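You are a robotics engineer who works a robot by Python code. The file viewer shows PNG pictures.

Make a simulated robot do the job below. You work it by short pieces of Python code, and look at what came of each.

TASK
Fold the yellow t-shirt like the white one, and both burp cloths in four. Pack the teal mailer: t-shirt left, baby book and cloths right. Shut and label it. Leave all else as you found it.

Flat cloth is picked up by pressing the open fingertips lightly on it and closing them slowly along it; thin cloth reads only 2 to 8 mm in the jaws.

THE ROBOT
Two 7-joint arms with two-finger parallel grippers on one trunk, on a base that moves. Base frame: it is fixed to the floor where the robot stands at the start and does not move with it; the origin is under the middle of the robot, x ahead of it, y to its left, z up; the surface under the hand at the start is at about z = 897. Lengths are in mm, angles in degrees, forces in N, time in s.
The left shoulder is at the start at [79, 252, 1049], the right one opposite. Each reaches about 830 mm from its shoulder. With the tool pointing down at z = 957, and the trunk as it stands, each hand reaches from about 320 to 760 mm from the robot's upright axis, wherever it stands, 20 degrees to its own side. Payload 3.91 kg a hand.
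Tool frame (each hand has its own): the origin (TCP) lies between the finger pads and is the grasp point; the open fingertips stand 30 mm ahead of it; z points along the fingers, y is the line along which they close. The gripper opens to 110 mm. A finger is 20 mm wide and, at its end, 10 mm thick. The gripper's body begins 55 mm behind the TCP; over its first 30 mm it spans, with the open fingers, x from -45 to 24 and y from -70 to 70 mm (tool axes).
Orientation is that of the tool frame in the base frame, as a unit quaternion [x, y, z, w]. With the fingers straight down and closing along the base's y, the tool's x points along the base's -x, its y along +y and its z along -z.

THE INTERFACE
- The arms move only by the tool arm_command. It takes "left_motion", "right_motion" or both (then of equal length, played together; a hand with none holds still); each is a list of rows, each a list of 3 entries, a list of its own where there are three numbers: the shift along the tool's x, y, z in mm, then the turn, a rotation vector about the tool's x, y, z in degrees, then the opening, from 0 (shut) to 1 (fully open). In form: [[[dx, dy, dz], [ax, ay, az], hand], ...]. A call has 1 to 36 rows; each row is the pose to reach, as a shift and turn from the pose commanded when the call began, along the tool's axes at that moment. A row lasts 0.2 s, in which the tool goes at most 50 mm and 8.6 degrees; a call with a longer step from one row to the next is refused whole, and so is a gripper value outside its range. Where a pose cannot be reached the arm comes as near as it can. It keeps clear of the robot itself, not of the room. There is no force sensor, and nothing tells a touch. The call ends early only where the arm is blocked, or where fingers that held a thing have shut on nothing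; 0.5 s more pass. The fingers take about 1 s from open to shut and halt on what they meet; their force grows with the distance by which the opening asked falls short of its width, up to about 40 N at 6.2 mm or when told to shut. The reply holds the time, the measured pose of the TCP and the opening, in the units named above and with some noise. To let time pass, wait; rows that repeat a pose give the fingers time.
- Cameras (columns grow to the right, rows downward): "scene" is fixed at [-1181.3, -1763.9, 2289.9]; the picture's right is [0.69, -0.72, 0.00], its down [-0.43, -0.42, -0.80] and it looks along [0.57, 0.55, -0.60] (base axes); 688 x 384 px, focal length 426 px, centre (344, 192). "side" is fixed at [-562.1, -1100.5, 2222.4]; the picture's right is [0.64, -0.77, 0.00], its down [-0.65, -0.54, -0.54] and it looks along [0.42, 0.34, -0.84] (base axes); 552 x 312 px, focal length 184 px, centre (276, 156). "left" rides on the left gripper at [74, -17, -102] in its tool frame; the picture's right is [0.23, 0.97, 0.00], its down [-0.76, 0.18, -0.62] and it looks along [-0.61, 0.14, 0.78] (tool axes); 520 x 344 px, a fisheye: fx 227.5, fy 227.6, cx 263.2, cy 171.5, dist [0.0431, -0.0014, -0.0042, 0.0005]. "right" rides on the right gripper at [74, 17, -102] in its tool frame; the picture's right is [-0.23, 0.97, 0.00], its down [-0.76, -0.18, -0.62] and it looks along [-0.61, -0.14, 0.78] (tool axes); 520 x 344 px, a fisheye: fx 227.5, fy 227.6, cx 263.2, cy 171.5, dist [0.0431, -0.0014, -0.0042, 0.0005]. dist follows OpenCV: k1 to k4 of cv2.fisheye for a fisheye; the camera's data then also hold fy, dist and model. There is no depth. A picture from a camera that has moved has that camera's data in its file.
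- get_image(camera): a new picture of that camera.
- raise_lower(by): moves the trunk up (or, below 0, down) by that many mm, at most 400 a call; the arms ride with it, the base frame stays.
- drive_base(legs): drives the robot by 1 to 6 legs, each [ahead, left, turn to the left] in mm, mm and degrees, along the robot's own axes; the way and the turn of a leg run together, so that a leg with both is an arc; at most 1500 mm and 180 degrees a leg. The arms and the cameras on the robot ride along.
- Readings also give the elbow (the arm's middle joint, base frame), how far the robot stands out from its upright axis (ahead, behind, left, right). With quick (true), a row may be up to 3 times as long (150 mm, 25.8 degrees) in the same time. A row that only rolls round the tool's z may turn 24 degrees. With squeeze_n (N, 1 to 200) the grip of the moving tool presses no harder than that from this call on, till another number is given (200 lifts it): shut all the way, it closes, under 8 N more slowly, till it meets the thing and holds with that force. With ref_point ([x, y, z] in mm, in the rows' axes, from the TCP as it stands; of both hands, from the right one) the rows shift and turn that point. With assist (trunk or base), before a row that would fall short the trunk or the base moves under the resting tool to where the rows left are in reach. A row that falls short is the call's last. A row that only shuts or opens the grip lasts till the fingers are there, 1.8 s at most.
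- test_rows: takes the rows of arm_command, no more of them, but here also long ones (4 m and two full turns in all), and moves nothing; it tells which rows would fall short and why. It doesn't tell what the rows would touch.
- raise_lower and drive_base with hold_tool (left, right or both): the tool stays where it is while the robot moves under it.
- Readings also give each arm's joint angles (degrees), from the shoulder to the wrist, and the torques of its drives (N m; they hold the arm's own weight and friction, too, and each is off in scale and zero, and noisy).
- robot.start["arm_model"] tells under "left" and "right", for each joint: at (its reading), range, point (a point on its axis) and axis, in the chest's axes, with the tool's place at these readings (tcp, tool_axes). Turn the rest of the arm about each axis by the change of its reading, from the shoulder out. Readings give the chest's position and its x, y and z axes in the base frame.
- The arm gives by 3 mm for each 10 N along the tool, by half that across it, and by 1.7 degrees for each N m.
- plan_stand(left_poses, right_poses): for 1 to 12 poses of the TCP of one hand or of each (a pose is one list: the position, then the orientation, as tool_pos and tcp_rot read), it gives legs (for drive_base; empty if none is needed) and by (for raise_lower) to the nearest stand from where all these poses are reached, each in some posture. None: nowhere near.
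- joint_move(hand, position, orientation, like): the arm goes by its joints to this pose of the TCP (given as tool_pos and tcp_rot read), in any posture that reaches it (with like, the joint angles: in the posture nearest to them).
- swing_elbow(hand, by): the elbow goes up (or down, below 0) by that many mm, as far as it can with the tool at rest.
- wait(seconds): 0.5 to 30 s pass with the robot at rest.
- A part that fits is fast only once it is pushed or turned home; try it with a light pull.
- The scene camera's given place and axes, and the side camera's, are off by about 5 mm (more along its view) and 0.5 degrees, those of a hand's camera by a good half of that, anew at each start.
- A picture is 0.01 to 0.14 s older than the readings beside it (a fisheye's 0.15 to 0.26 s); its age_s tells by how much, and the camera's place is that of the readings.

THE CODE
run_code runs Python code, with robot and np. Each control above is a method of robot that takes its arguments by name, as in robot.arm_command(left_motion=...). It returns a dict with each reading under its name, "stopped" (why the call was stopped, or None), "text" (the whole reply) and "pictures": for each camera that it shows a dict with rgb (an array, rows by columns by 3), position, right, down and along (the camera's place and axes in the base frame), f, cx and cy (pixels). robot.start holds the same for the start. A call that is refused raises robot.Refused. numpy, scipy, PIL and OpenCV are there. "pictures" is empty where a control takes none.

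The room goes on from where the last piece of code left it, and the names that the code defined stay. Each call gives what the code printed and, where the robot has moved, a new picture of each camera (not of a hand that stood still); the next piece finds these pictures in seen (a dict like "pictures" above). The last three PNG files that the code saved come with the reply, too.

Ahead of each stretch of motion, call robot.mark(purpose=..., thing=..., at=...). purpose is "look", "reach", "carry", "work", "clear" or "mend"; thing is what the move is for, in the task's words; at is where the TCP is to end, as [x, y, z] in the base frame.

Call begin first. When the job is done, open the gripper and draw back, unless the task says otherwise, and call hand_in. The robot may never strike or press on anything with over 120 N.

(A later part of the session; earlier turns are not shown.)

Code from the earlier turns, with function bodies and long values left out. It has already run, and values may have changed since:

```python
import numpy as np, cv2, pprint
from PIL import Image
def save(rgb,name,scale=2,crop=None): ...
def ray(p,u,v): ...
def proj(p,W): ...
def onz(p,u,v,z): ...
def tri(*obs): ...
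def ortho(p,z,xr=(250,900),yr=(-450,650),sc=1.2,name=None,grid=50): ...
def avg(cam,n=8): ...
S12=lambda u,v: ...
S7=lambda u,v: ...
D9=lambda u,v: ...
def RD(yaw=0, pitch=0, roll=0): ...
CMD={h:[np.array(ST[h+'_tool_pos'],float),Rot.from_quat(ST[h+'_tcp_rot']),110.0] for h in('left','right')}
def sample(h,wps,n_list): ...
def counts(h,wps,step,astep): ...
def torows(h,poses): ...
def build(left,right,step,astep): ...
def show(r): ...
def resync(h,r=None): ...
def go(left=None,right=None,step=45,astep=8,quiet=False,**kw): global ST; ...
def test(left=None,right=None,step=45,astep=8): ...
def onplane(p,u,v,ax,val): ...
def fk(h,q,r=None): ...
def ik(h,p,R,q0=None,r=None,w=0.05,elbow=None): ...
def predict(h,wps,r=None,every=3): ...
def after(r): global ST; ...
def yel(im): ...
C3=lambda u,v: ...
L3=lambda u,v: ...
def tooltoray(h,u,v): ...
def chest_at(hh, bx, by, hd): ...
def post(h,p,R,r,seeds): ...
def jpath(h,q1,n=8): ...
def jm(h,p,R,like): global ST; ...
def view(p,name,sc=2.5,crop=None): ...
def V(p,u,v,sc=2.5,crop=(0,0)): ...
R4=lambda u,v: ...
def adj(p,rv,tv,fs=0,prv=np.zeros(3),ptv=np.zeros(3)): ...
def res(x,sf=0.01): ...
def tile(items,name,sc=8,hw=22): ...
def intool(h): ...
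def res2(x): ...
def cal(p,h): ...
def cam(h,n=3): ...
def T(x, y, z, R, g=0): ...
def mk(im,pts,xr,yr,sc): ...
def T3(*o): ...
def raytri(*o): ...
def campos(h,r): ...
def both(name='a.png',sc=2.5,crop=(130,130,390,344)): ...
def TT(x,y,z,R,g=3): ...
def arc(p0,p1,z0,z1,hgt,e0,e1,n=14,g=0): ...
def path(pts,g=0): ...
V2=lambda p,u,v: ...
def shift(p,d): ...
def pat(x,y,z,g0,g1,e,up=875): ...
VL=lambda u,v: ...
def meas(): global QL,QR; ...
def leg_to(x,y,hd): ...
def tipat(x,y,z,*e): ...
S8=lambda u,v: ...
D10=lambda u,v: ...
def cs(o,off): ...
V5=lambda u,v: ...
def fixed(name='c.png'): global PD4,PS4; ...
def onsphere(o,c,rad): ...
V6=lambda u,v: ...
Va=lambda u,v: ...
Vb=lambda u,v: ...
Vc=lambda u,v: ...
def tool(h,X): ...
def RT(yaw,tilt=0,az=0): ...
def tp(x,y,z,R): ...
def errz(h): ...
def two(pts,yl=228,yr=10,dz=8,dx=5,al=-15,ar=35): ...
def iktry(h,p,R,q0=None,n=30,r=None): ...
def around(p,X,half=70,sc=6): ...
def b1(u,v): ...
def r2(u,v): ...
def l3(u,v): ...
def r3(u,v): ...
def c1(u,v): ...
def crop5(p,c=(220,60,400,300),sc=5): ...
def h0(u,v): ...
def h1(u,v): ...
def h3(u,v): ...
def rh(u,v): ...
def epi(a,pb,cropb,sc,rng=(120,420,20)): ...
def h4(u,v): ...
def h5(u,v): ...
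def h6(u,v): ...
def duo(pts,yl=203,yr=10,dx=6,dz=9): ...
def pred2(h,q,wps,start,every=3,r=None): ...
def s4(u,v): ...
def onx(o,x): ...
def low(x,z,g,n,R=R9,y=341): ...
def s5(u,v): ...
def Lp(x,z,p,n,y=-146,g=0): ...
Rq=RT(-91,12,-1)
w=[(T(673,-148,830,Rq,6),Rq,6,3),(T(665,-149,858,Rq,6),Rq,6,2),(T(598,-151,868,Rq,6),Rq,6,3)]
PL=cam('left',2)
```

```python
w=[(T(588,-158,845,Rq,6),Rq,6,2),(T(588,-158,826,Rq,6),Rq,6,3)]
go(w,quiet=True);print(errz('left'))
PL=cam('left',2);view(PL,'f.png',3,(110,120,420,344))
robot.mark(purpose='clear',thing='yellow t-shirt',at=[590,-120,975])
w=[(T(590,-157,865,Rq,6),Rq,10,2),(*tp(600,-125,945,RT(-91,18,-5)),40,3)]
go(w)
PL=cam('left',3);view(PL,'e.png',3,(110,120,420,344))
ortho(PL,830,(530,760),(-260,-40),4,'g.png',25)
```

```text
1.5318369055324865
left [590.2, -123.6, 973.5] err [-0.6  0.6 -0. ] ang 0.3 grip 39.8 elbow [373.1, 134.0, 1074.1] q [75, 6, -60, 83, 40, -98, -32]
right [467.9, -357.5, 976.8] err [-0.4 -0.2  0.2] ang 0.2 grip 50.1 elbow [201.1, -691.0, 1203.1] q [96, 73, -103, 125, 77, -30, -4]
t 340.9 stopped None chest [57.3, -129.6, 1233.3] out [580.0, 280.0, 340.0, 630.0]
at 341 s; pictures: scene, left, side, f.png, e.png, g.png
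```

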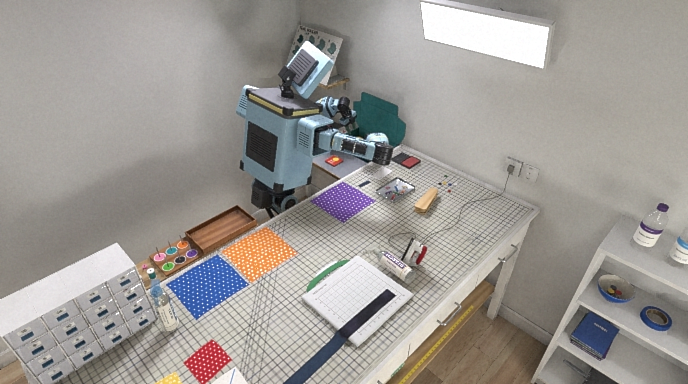

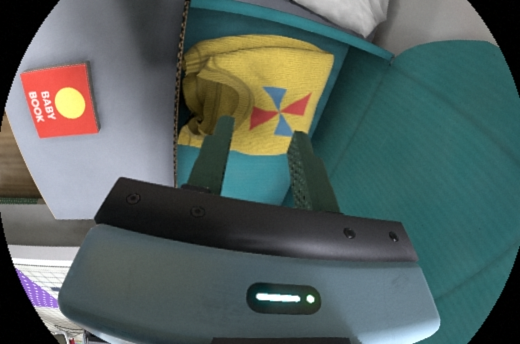

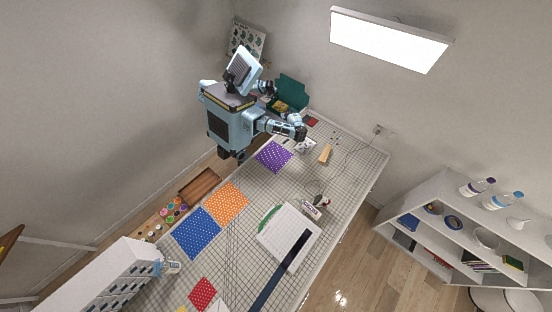

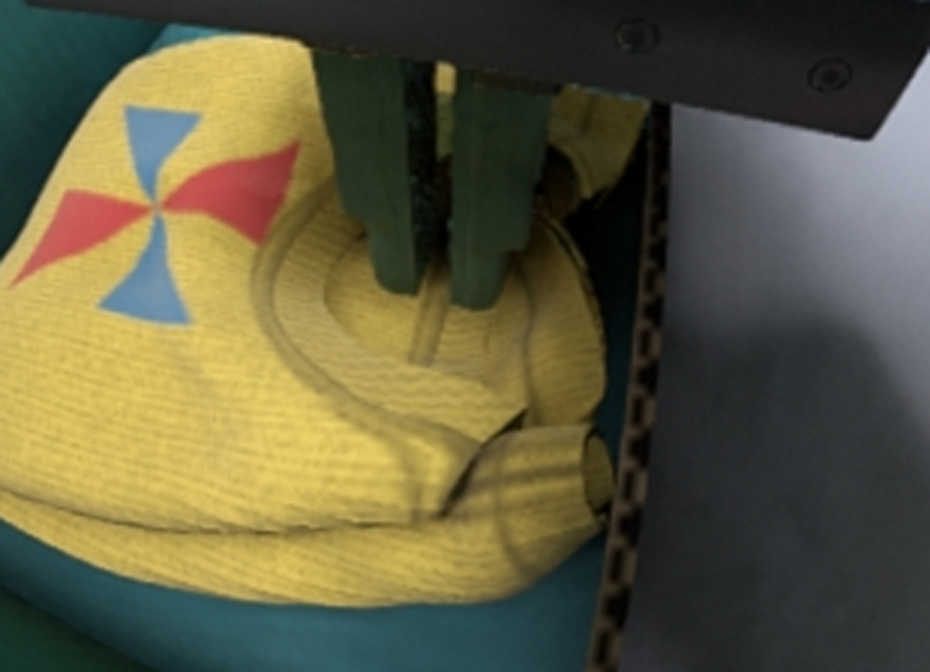

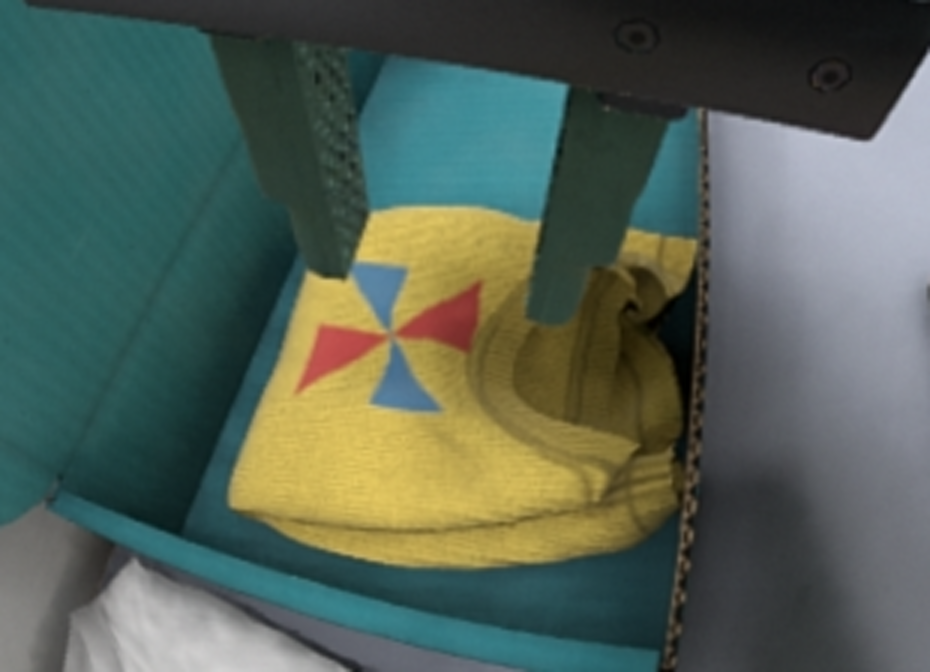

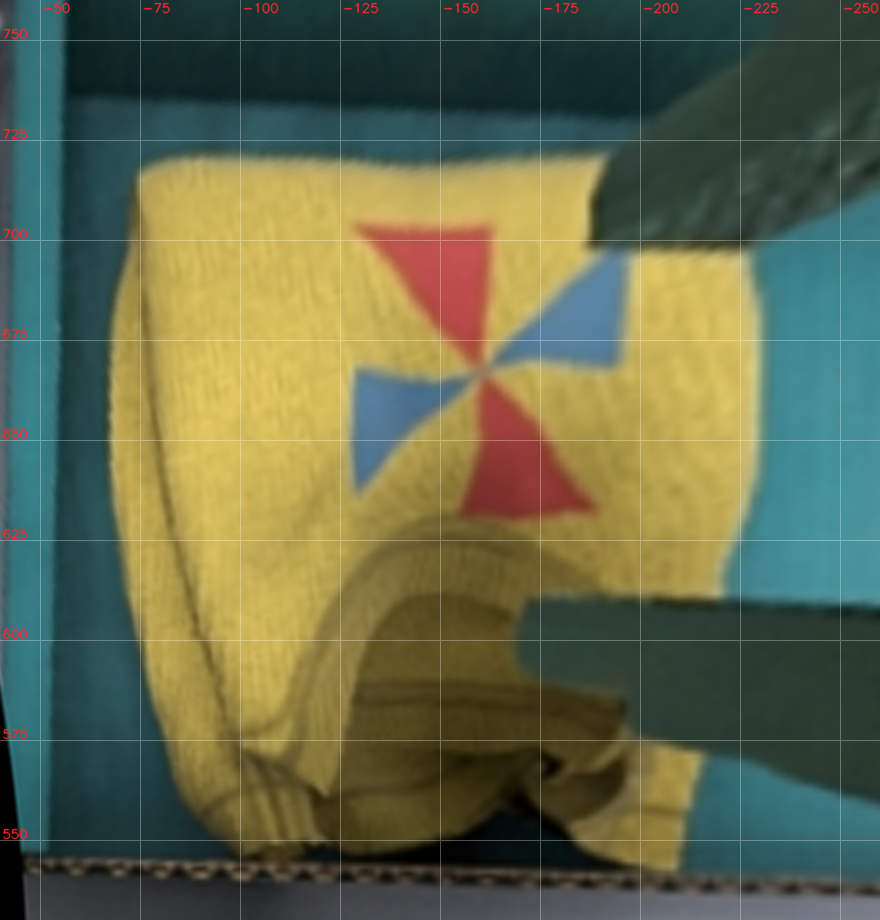

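```python
robot.mark(purpose='work',thing='yellow t-shirt',at=[662,-149,858])
Rq=RT(-91,15,-1)
w=[(T(648,-149,868,Rq,6),Rq,6,4),(T(650,-149,829.5,Rq,6),Rq,6,3),(T(665,-149,829.5,Rq,6),Rq,6,3)]
go(w,quiet=True);print(errz('left'))
robot.mark(purpose='clear',thing='yellow t-shirt',at=[600,-90,975])
w=[(T(660,-149,865,Rq,6),Rq,10,2),(*tp(612,-105,945,RT(-88,20,-5)),40,3)]
go(w)
PL=cam('left',3);view(PL,'e.png',2)
ortho(PL,828,(340,760),(-260,-40),2.5,'g.png',25)
```

```text
1.245768076020454
left [601.2, -103.3, 973.9] err [-0.6  0.8  0.7] ang 0.2 grip 40.0 elbow [370.0, 150.1, 1070.9] q [74, 9, -59, 84, 39, -96, -31]
right [467.9, -357.6, 976.9] err [-0.4 -0.3  0.3] ang 0.1 grip 50.1 elbow [201.1, -691.0, 1202.9] q [96, 73, -103, 125, 77, -30, -4]
t 344.9 stopped None chest [57.4, -129.5, 1233.3] out [590.0, 280.0, 350.0, 630.0]
at 345 s; pictures: scene, left, side, e.png, g.png
```

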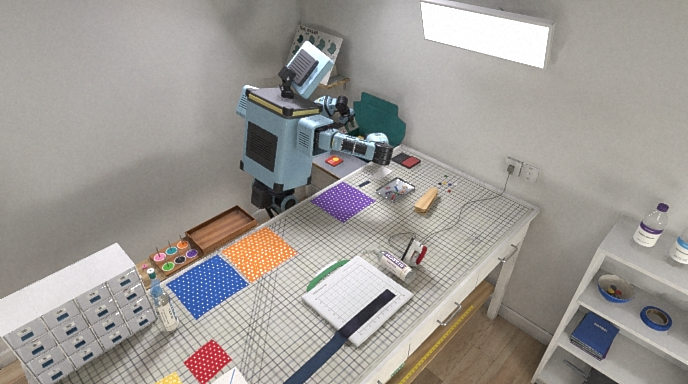

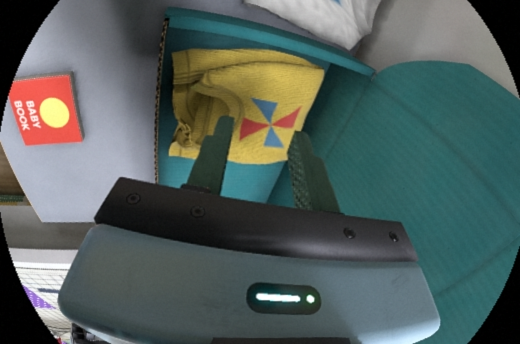

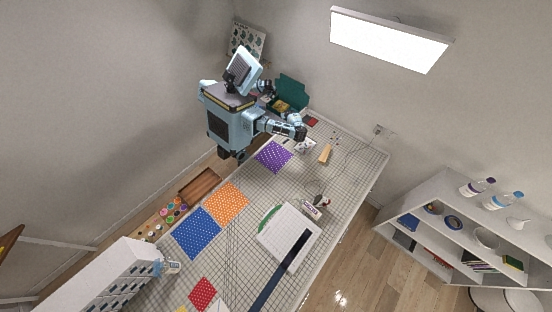

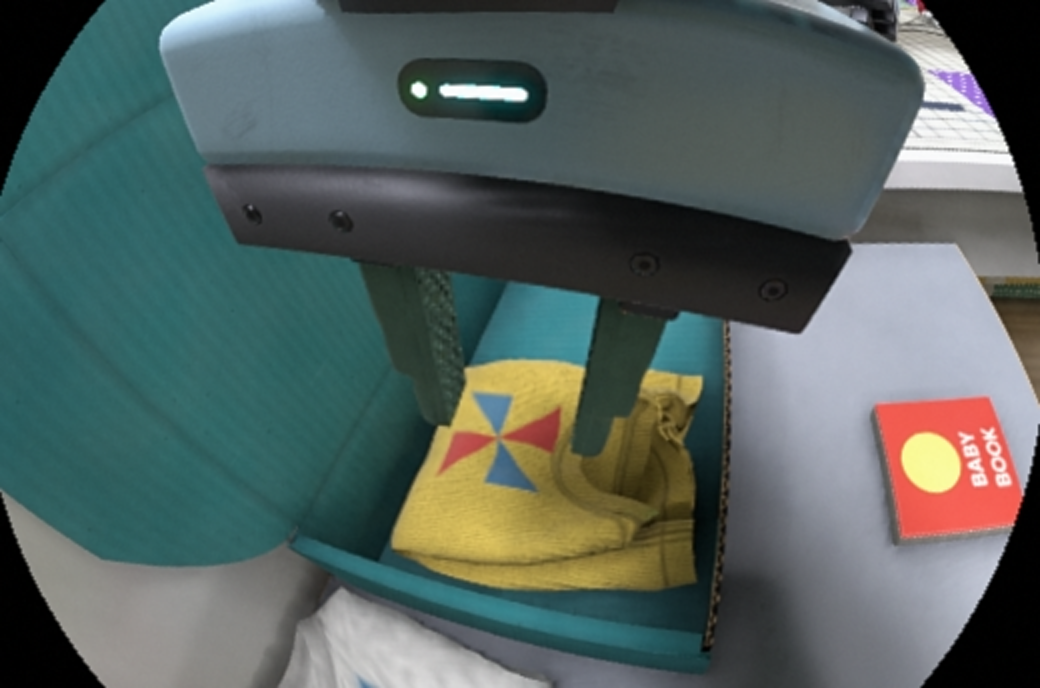

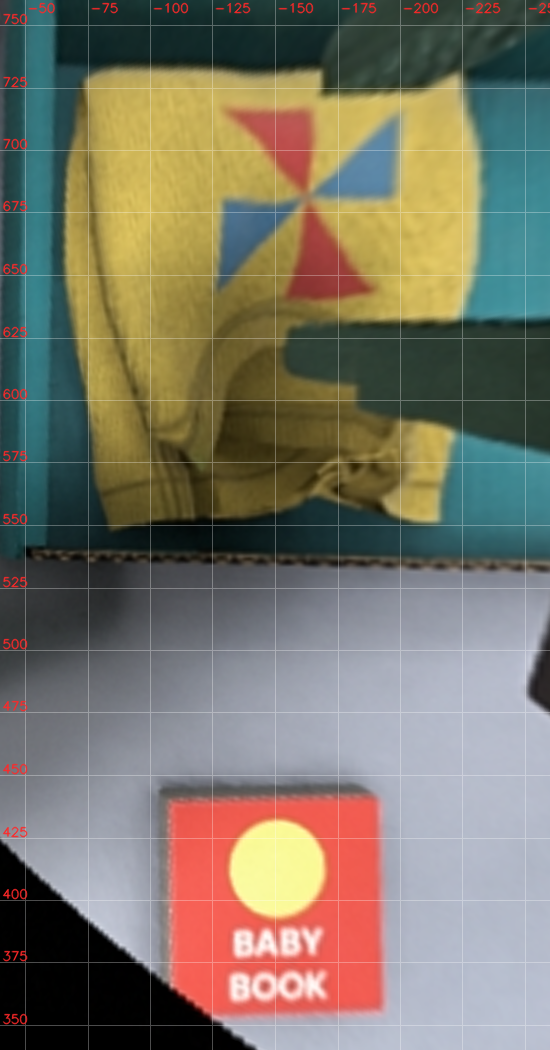

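```python
robot.mark(purpose='reach',thing='baby book',at=[403,-162,858])
wl=[(*tp(610,20,935,RT(-55,24,-5)),42,6),(*tp(640,170,890,RT(0,22,5)),42,8)]
wr=[(*tp(440,-250,940,RT(75,28,50)),90,6),(*tp(407,-163,890,RT(90,10,40)),108,8)]
predict('left',wl,every=4);predict('right',wr,every=4);test(wl,wr)
go(wl,wr)
PL=cam('left',3);PR=cam('right',3);view(PL,'e.png',2);view(PR,'f.png',2)
a=ortho(PL,823,(540,760),(110,330),3.2,None,25);b=ortho(PR,840,(300,520),(-270,-50),3.2,None,25)
Image.fromarray(np.hstack([a,b])).save('g.png')
```

```text
0 [601. -83. 971.] err 0.0 0.0 [72, 12, -58, 87, 38, -97, -27] elbow [ 364.  166. 1064.] wrist [ 534.  -77. 1149.]
4 [599.   0. 964.] err 0.0 0.0 [65, 22, -49, 97, 36, -96, -11] elbow [ 331.  226. 1038.] wrist [ 524.    7. 1139.]
8 [609.  77. 946.] err 0.0 0.0 [58, 27, -40, 96, 33, -94, 4] elbow [ 302.  257. 1021.] wrist [ 533.   78. 1120.]
12 [625. 151. 923.] err 0.0 0.0 [54, 29, -31, 90, 32, -91, 20] elbow [ 284.  270. 1011.] wrist [ 553.  145. 1099.]
13 [629. 169. 918.] err 0.0 0.0 [53, 29, -28, 88, 31, -91, 23] elbow [ 281.  271. 1010.] wrist [ 558.  163. 1094.]
0 [ 462. -341.  975.] err 0.0 0.0 [97, 70, -103, 127, 71, -34, 1] elbow [ 216. -684. 1202.] wrist [ 392. -445. 1118.]
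4 [ 437. -277.  968.] err 0.0 0.0 [99, 56, -103, 132, 59, -52, 13] elbow [ 286. -640. 1199.] wrist [ 378. -353. 1132.]
8 [ 420. -225.  949.] err 0.0 0.0 [100, 41, -105, 129, 60, -63, 14] elbow [ 346. -577. 1196.] wrist [ 376. -278. 1126.]
12 [ 407. -178.  925.] err 0.0 0.0 [100, 26, -107, 121, 65, -69, 12] elbow [ 386. -504. 1191.] wrist [ 378. -206. 1111.]
13 [ 403. -166.  920.] err 0.0 0.0 [99, 23, -107, 119, 67, -71, 11] elbow [ 392. -485. 1189.] wrist [ 378. -188. 1107.]
14 rows: every row is in reach
left [628.7, 170.4, 917.9] err [-0.1  1.4  0.1] ang 0.3 grip 43.0 elbow [280.9, 272.8, 1012.0] q [53, 29, -29, 88, 32, -90, 24]
right [402.8, -165.7, 920.0] err [-0.2  0.6  0.5] ang 0.4 grip 106.1 elbow [394.0, -482.1, 1195.9] q [101, 22, -108, 119, 68, -70, 12]
t 348.2 stopped None chest [56.9, -129.2, 1233.9] out [600.0, 280.0, 480.0, 420.0]
at 348 s; pictures: scene, right, left, side, e.png, f.png, g.png
```

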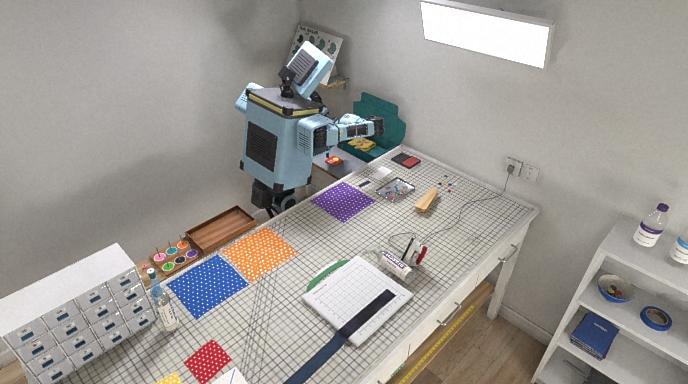

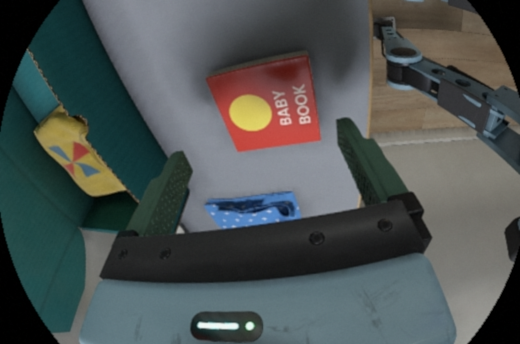

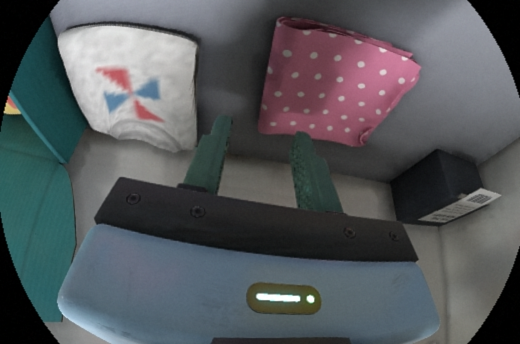

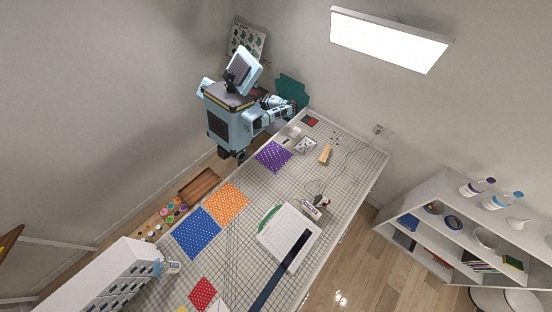

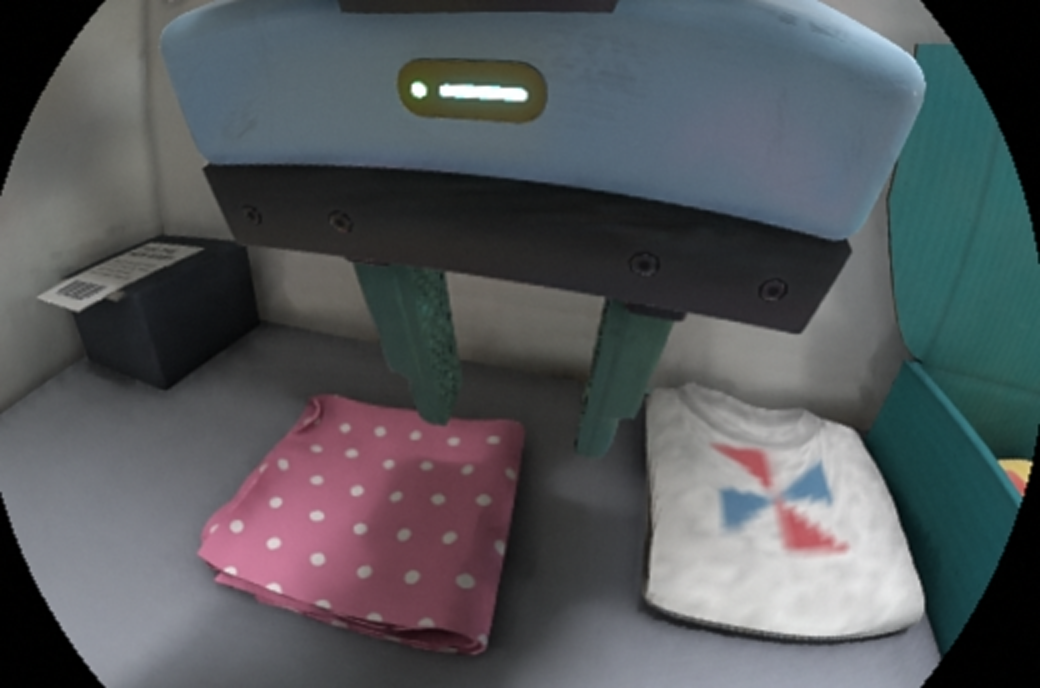

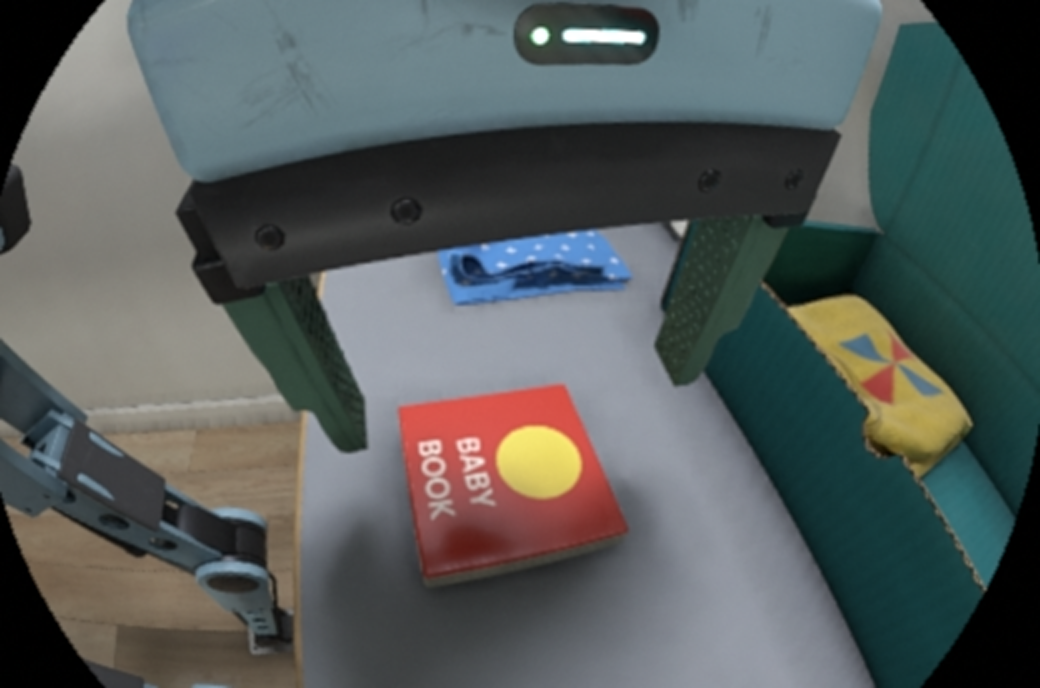

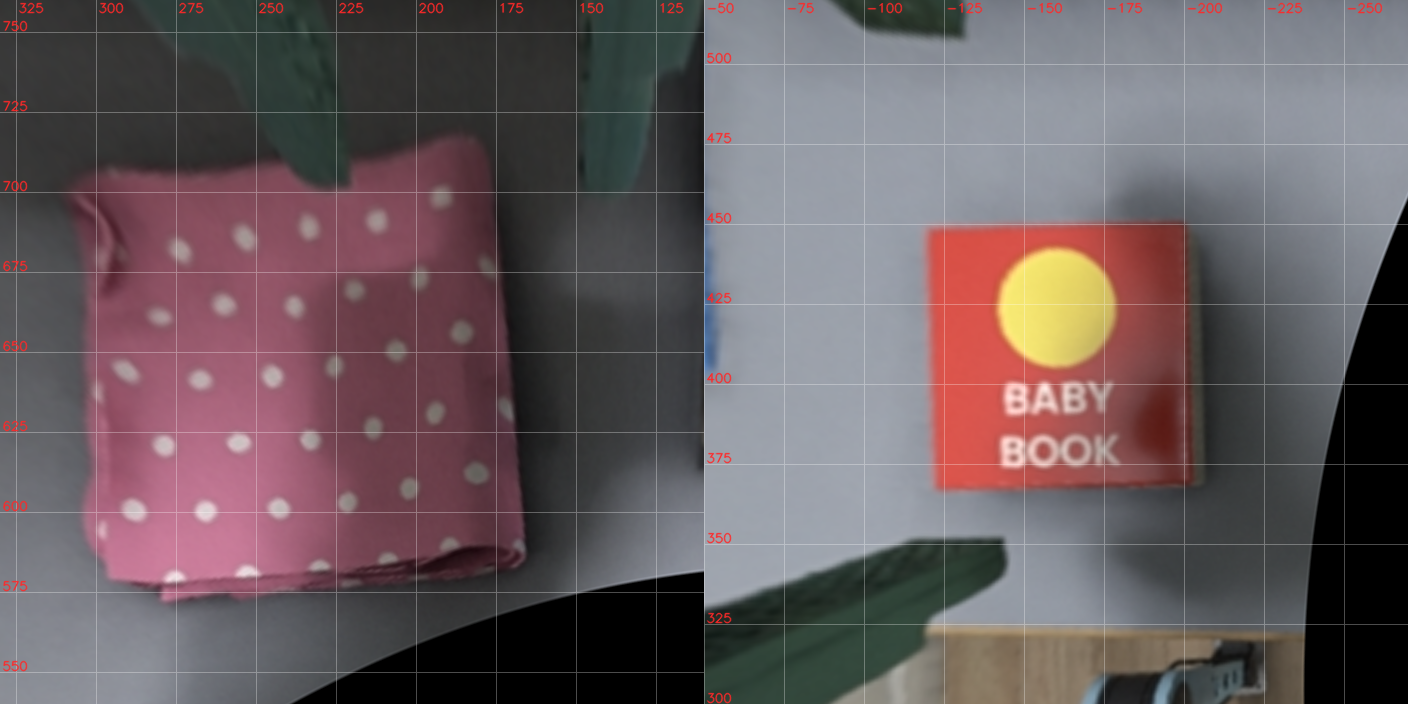

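```python
Rk=RT(91.5,0,0)
go(None,[(*tp(409,-161,855,Rk),104,3),(*tp(409,-161,829.5,Rk),104,3)],quiet=True);print(errz('right'))
p=CMD['right'][0].copy()
r=go(None,[(p,Rk,0,1)],squeeze_n=20)
PR=cam('right',2);view(PR,'f.png',2)
Rk2=RT(88.7,0,0)
w=[(*tp(415,-165,880,Rk),0,2),(*tp(470,-215,925,Rk),0,3),(*tp(590,-300,928,Rk2),0,4),(*tp(648,-311,905,Rk2),0,3)]
predict('right',w+[(*tp(650,-311,833,Rk2),0)],every=3);test(None,w+[(*tp(650,-311,833,Rk2),0)])
```

```text
-0.10000000000002274
left [629.0, 169.2, 918.2] err [0.2 0.2 0.4] ang 0.1 grip 43.0 elbow [281.9, 272.1, 1012.2] q [53, 29, -29, 88, 32, -90, 24]
right [408.8, -161.4, 859.2] err [-0.2 -0.4 -0.3] ang 0.3 grip 84.3 elbow [397.0, -447.9, 1162.1] q [95, 16, -111, 105, 74, -70, 2]
t 350.9 stopped None chest [57.1, -129.6, 1233.8] out [600.0, 280.0, 480.0, 380.0]
0 [ 412. -163.  885.] err 0.0 0.0 [97, 17, -109, 107, 76, -72, 2] elbow [ 399. -454. 1177.] wrist [ 412. -163. 1075.]
3 [ 452. -198.  940.] err 0.0 0.0 [103, 24, -106, 107, 84, -75, -7] elbow [ 392. -490. 1213.] wrist [ 452. -198. 1130.]
6 [ 530. -258.  956.] err 0.0 0.0 [105, 29, -104, 95, 89, -76, -24] elbow [ 382. -518. 1221.] wrist [ 530. -257. 1146.]
9 [ 609. -304.  950.] err 0.0 0.0 [103, 27, -103, 75, 92, -76, -41] elbow [ 387. -505. 1212.] wrist [ 609. -304. 1140.]
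12 [ 649. -311.  899.] err 0.0 0.0 [97, 19, -103, 56, 92, -73, -52] elbow [ 396. -464. 1177.] wrist [ 649. -311. 1089.]
13 [ 650. -311.  863.] err 0.0 0.0 [93, 17, -103, 51, 92, -70, -54] elbow [ 395. -451. 1156.] wrist [ 650. -311. 1053.]
14 rows: every row is in reach
at 351 s; pictures: scene, right, side, f.png
```

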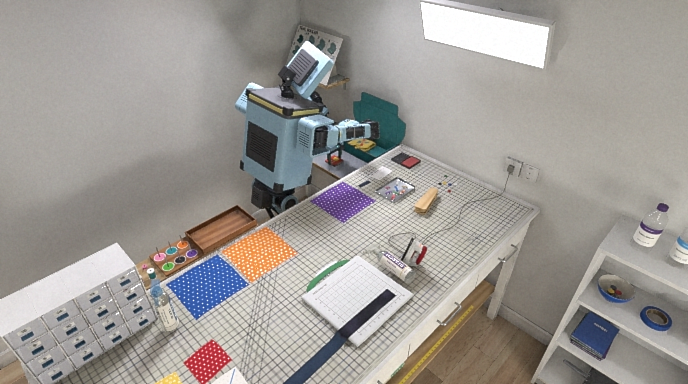

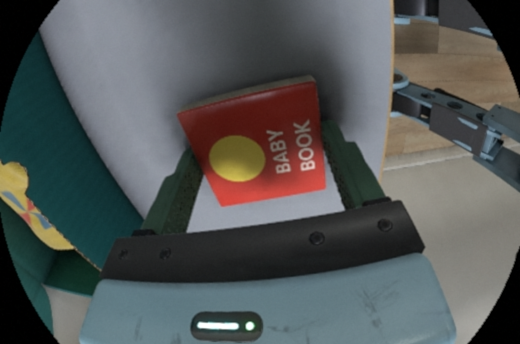

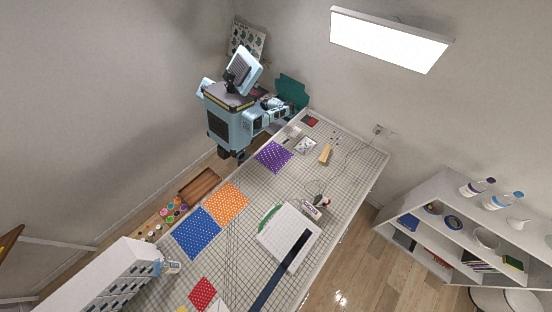

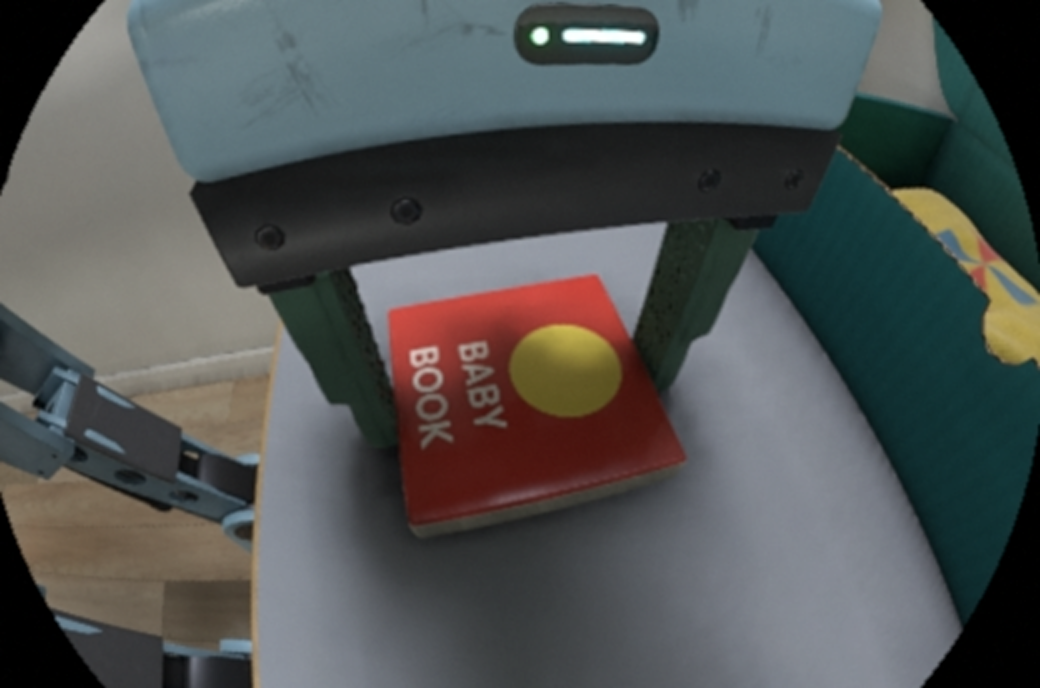

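```python
robot.mark(purpose='carry',thing='baby book',at=[650,-311,863])
go(None,w)
PR=cam('right',3);view(PR,'f.png',2)
a=ortho(PR,829,(520,770),(-430,-170),3,None,25);b=ortho(PR,898,(520,770),(-430,-170),3,None,25)
Image.fromarray(np.hstack([a,b])).save('g.png')
```

```text
left [629.1, 169.1, 918.4] err [0.3 0.1 0.6] ang 0.2 grip 43.0 elbow [281.9, 272.9, 1011.8] q [53, 29, -29, 88, 32, -91, 24]
right [647.5, -311.2, 935.0] err [-0.5 -0.2  0. ] ang 0.2 grip 84.3 elbow [396.1, -475.0, 1197.0] q [100, 21, -102, 60, 93, -76, -50]
t 353.8 stopped None chest [57.4, -129.6, 1233.5] out [660.0, 280.0, 480.0, 420.0]
at 354 s; pictures: scene, right, side, f.png, g.png
```

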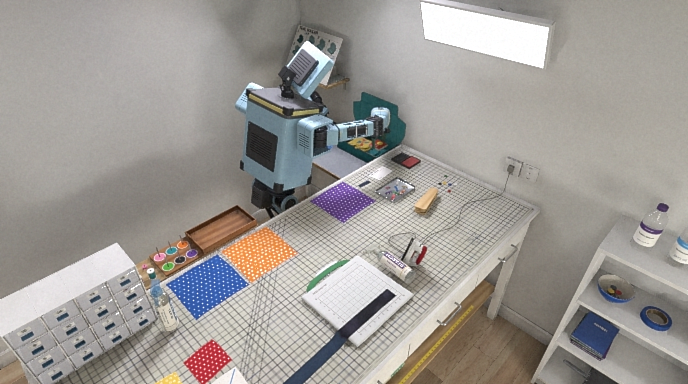

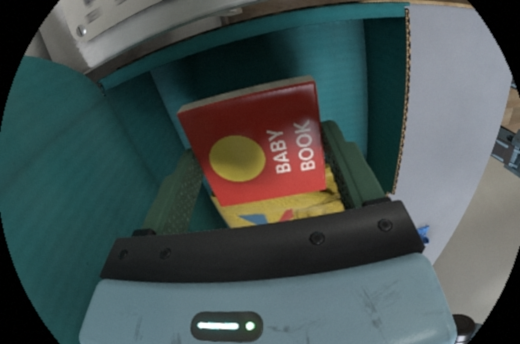

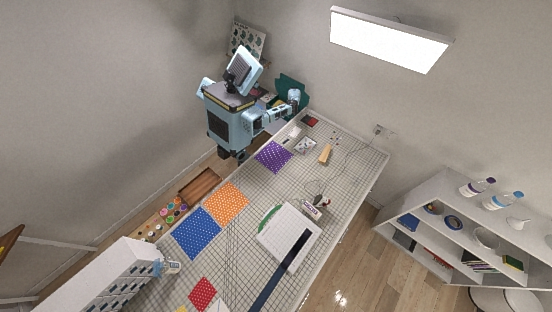

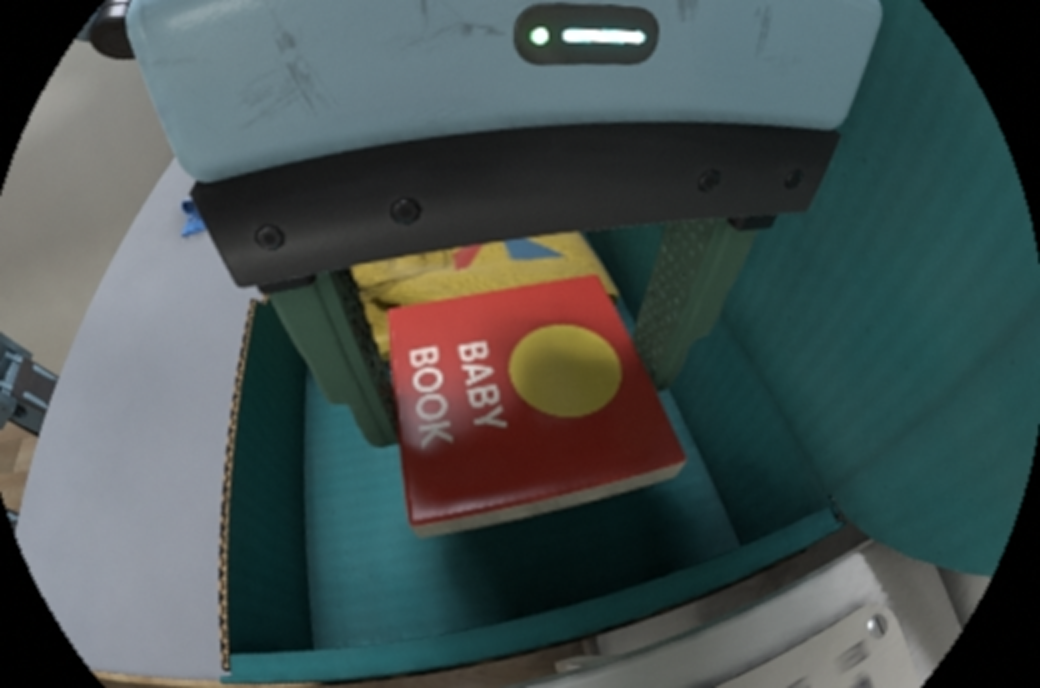

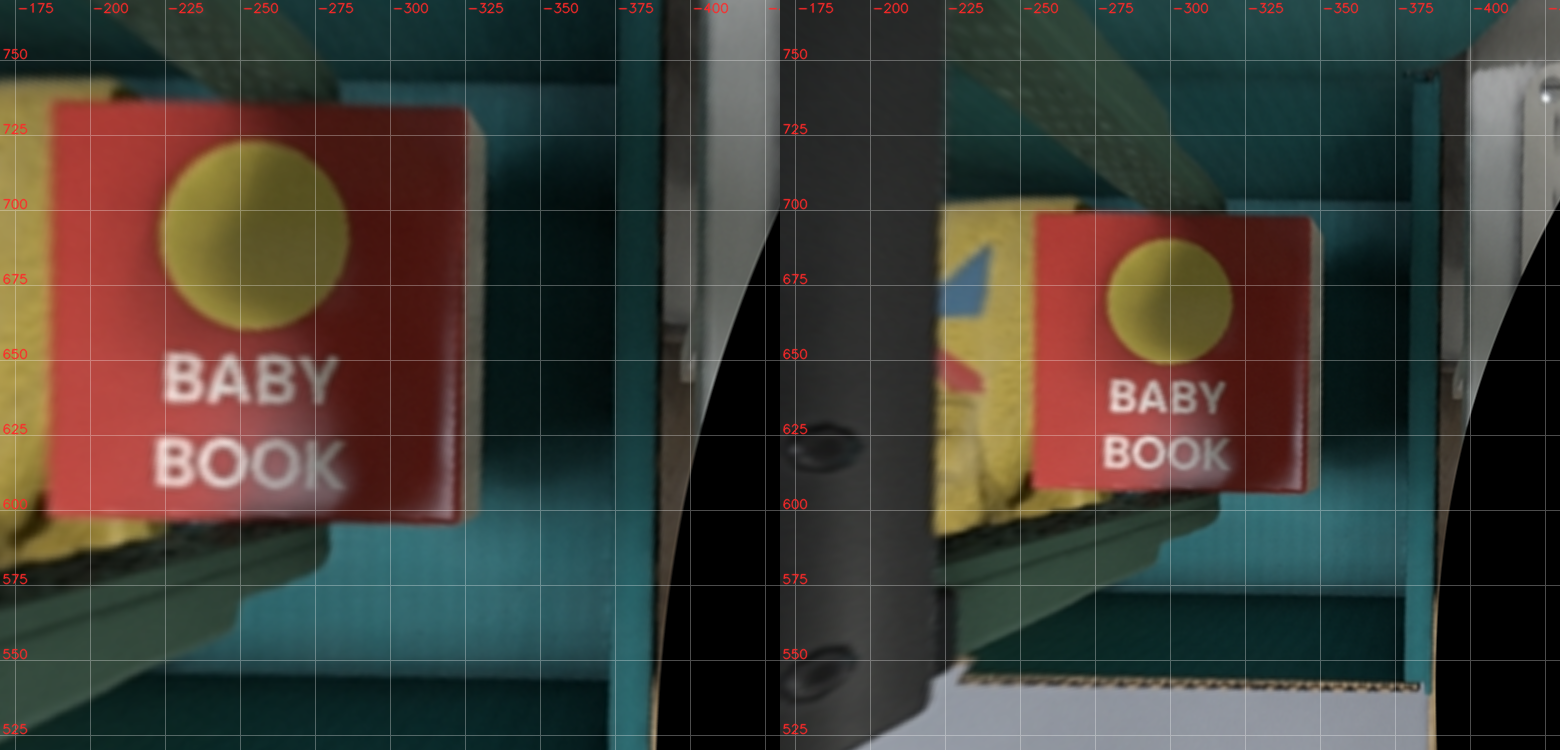

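```python
PR=cam('right'); PL=cam('left')
view(PR,'a.png',2); view(PL,'b.png',2); fixed('c.png')
```

```text
at 354 s; pictures: a.png, b.png, c.png
```

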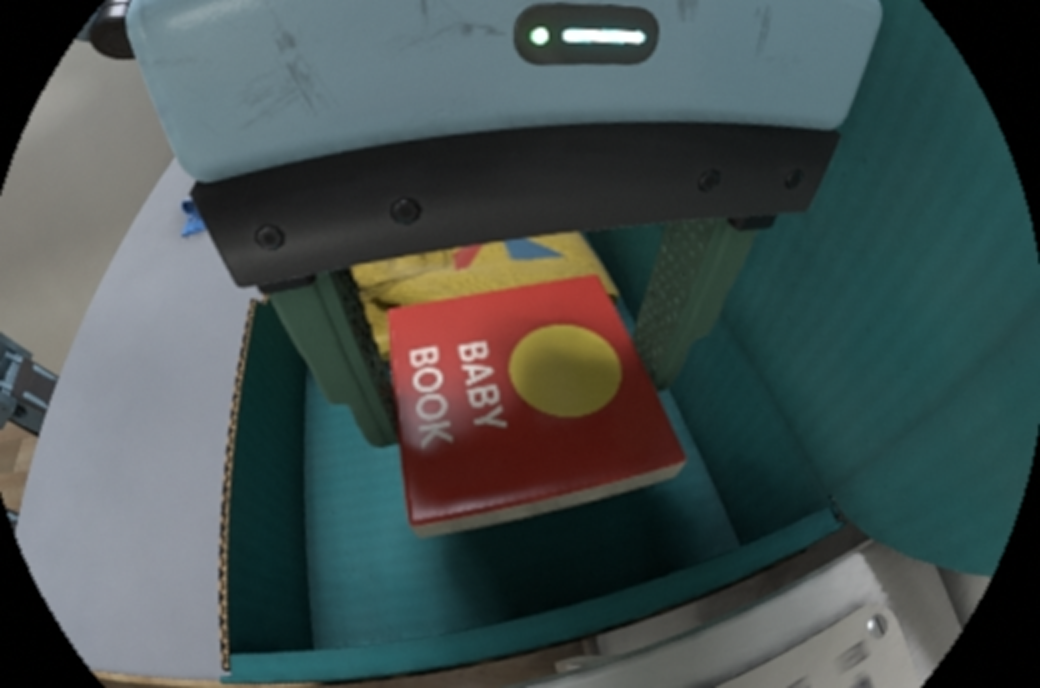

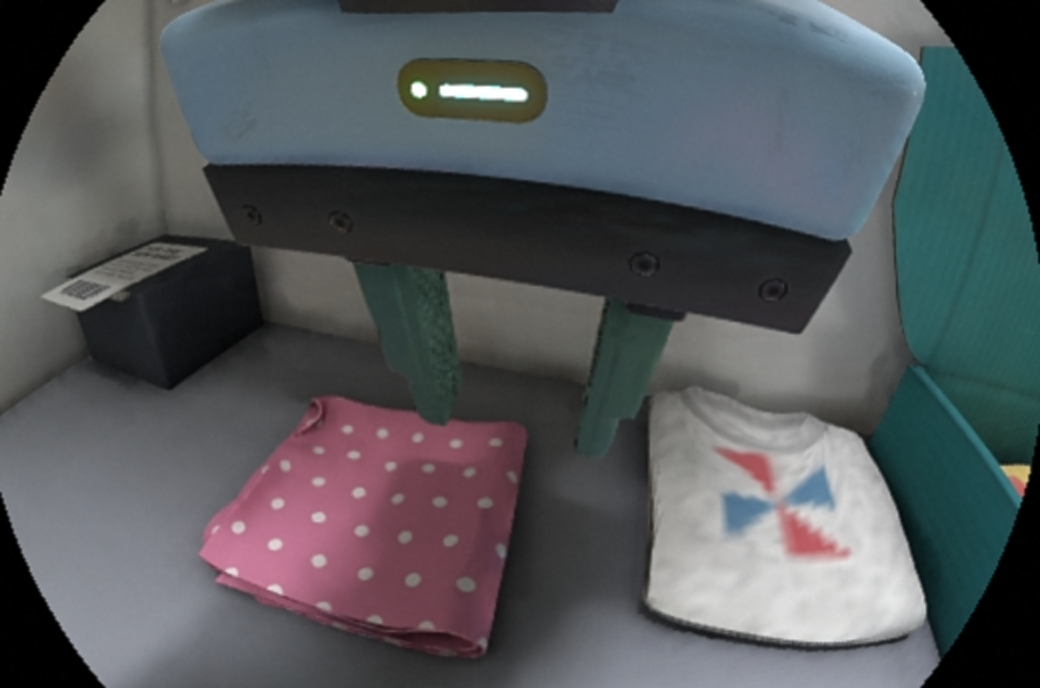

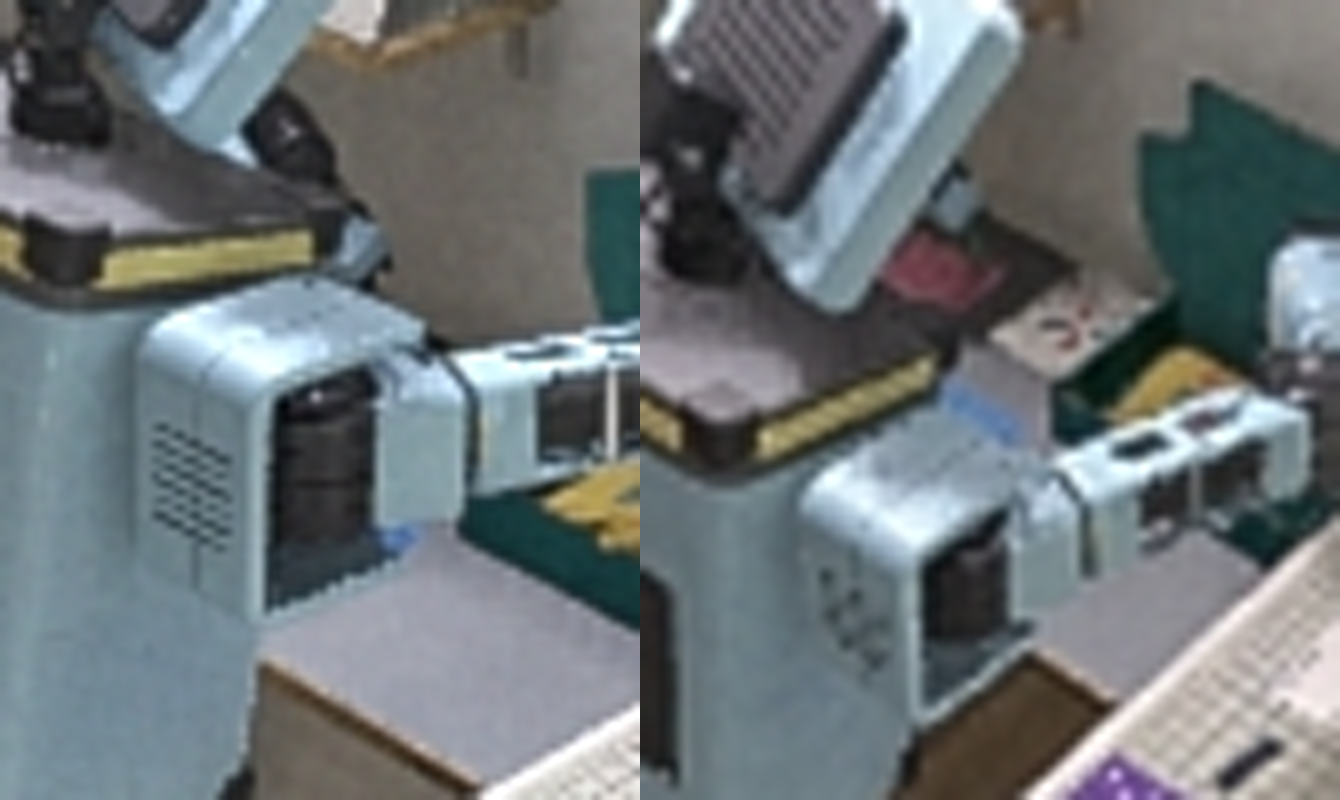

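```python
R=RT(88.7,0,0)
robot.mark(purpose="carry",thing="baby book",at=[648,-305,863])
r=go(right=[(*tp(648,-305,850,R),0,2),(*tp(648,-305,833,R),0,3)])
print(errz('right'))
PR=cam('right'); view(PR,'a.png',2)
```

```text
left [628.6, 169.2, 918.2] err [-0.2  0.2  0.4] ang 0.2 grip 43.0 elbow [281.9, 272.9, 1011.8] q [53, 29, -29, 88, 32, -90, 24]
right [647.8, -304.7, 864.6] err [-0.2  0.3  1.6] ang 0.3 grip 84.3 elbow [396.0, -449.1, 1158.0] q [94, 17, -104, 51, 92, -70, -53]
t 355.1 stopped None chest [57.0, -129.8, 1233.4] out [660.0, 280.0, 480.0, 400.0]
1.6000000000000227
at 355 s; pictures: scene, right, side, a.png
```

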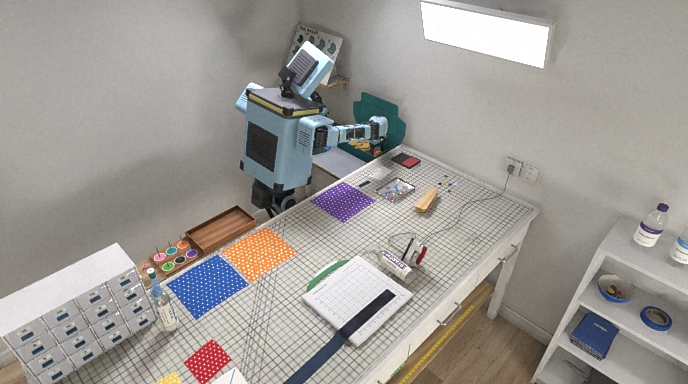

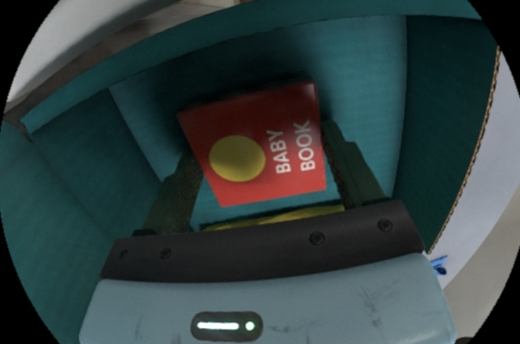

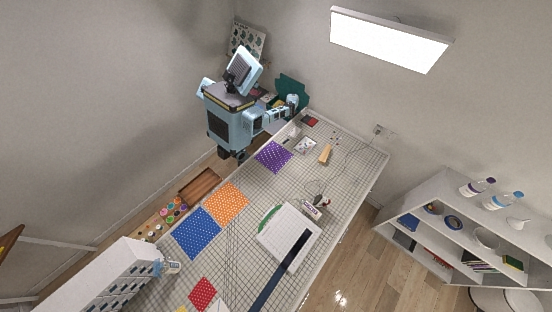

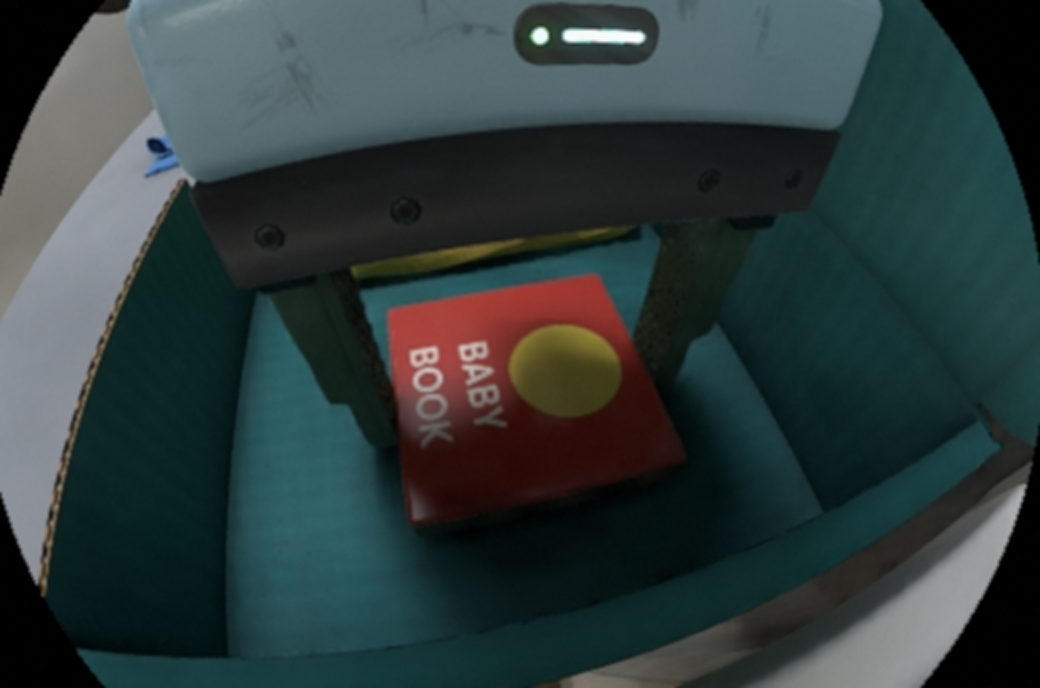

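```python
print(robot.start['arm_model']['left']['range'])
# pink with left
R0=RD(6,10,0)
W=[(T(648,193,816,R0,42),R0,42),(*tp(600,170,930,RD(0,30,0)),0),(*tp(540,120,1000,RT(-15,35,0)),0),(*tp(560,-100,1010,RT(-65,30,-10)),0),(*tp(700,-298,1000,RT(-91,50,-1)),0),(*tp(690,-298,955,RT(-91,48,-1)),0),(*tp(590,-298,850,RT(-91,25,-1)),0)]
predict('left',W,every=2)
test(left=W)
```

```text
[[-66.0, 170.0], [-23.0, 147.0], [-147.0, 147.0], [2.0, 144.0], [-164.0, 164.0], [-115.0, 115.0], [-172.0, 172.0]]
0 [636. 181. 883.] err 0.0 0.0 [55, 27, -29, 78, 33, -89, 22] elbow [ 292.  261. 1014.] wrist [ 584.  175. 1065.]
2 [624. 185. 883.] err 0.0 0.0 [52, 29, -28, 82, 33, -90, 24] elbow [ 279.  269. 1007.] wrist [ 569.  182. 1065.]
4 [585. 170. 956.] err 0.0 0.0 [45, 35, -24, 107, 32, -91, 29] elbow [ 239.  304. 1000.] wrist [ 490.  170. 1120.]
6 [ 544.  137. 1002.] err 0.0 0.0 [45, 37, -26, 121, 32, -98, 28] elbow [ 238.  313. 1007.] wrist [ 439.  136. 1160.]
8 [ 526.   89. 1026.] err 0.0 0.0 [51, 35, -33, 126, 31, -104, 24] elbow [ 262.  298. 1014.] wrist [ 418.   92. 1183.]
10 [ 532.   27. 1029.] err 0.0 0.0 [58, 28, -41, 122, 31, -106, 16] elbow [ 299.  261. 1022.] wrist [ 428.   36. 1188.]
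12 [ 539.  -35. 1033.] err 0.0 0.0 [64, 21, -49, 116, 31, -106, 8] elbow [ 331.  220. 1036.] wrist [ 440.  -22. 1194.]
14 [ 545.  -97. 1036.] err 0.0 0.0 [70, 13, -55, 107, 33, -105, -1] elbow [ 357.  174. 1055.] wrist [ 452.  -81. 1200.]
16 [ 589. -164. 1030.] err 0.0 0.0 [76, 4, -63, 92, 26, -97, -8] elbow [ 376.  117. 1081.] wrist [ 477. -156. 1184.]
18 [ 633. -231. 1025.] err 0.0 0.0 [82, -8, -70, 71, 20, -86, -14] elbow [ 380.   51. 1110.] wrist [ 503. -227. 1164.]
20 [ 677. -298. 1019.] err 2.6 0.5 [93, -22, -88, 41, 31, -66, -15] elbow [ 368.  -30. 1169.] wrist [ 530. -291. 1141.]
22 [ 668. -298.  975.] err 4.1 0.7 [89, -22, -90, 41, 29, -64, -14] elbow [ 362.  -30. 1148.] wrist [ 524. -289. 1102.]
24 [ 607. -298.  910.] err 0.8 0.2 [84, -22, -90, 43, 40, -69, -17] elbow [ 355.  -30. 1124.] wrist [ 504. -295. 1070.]
25 [ 577. -298.  877.] err 1.1 0.2 [82, -22, -90, 43, 45, -71, -19] elbow [ 350.  -30. 1111.] wrist [ 496. -295. 1049.]
26 rows: left hand would fall short: row 20, 21, 22, 23, 24, 25, 26 (row 20: the arm would meet the other arm; short by 23.0 mm and 3.0 degrees; the last pose is in reach with the trunk moved by -150.0 mm; with assist the robot looks for a place from which the rows are in reach)
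at 355 s; pictures: scene, side
```

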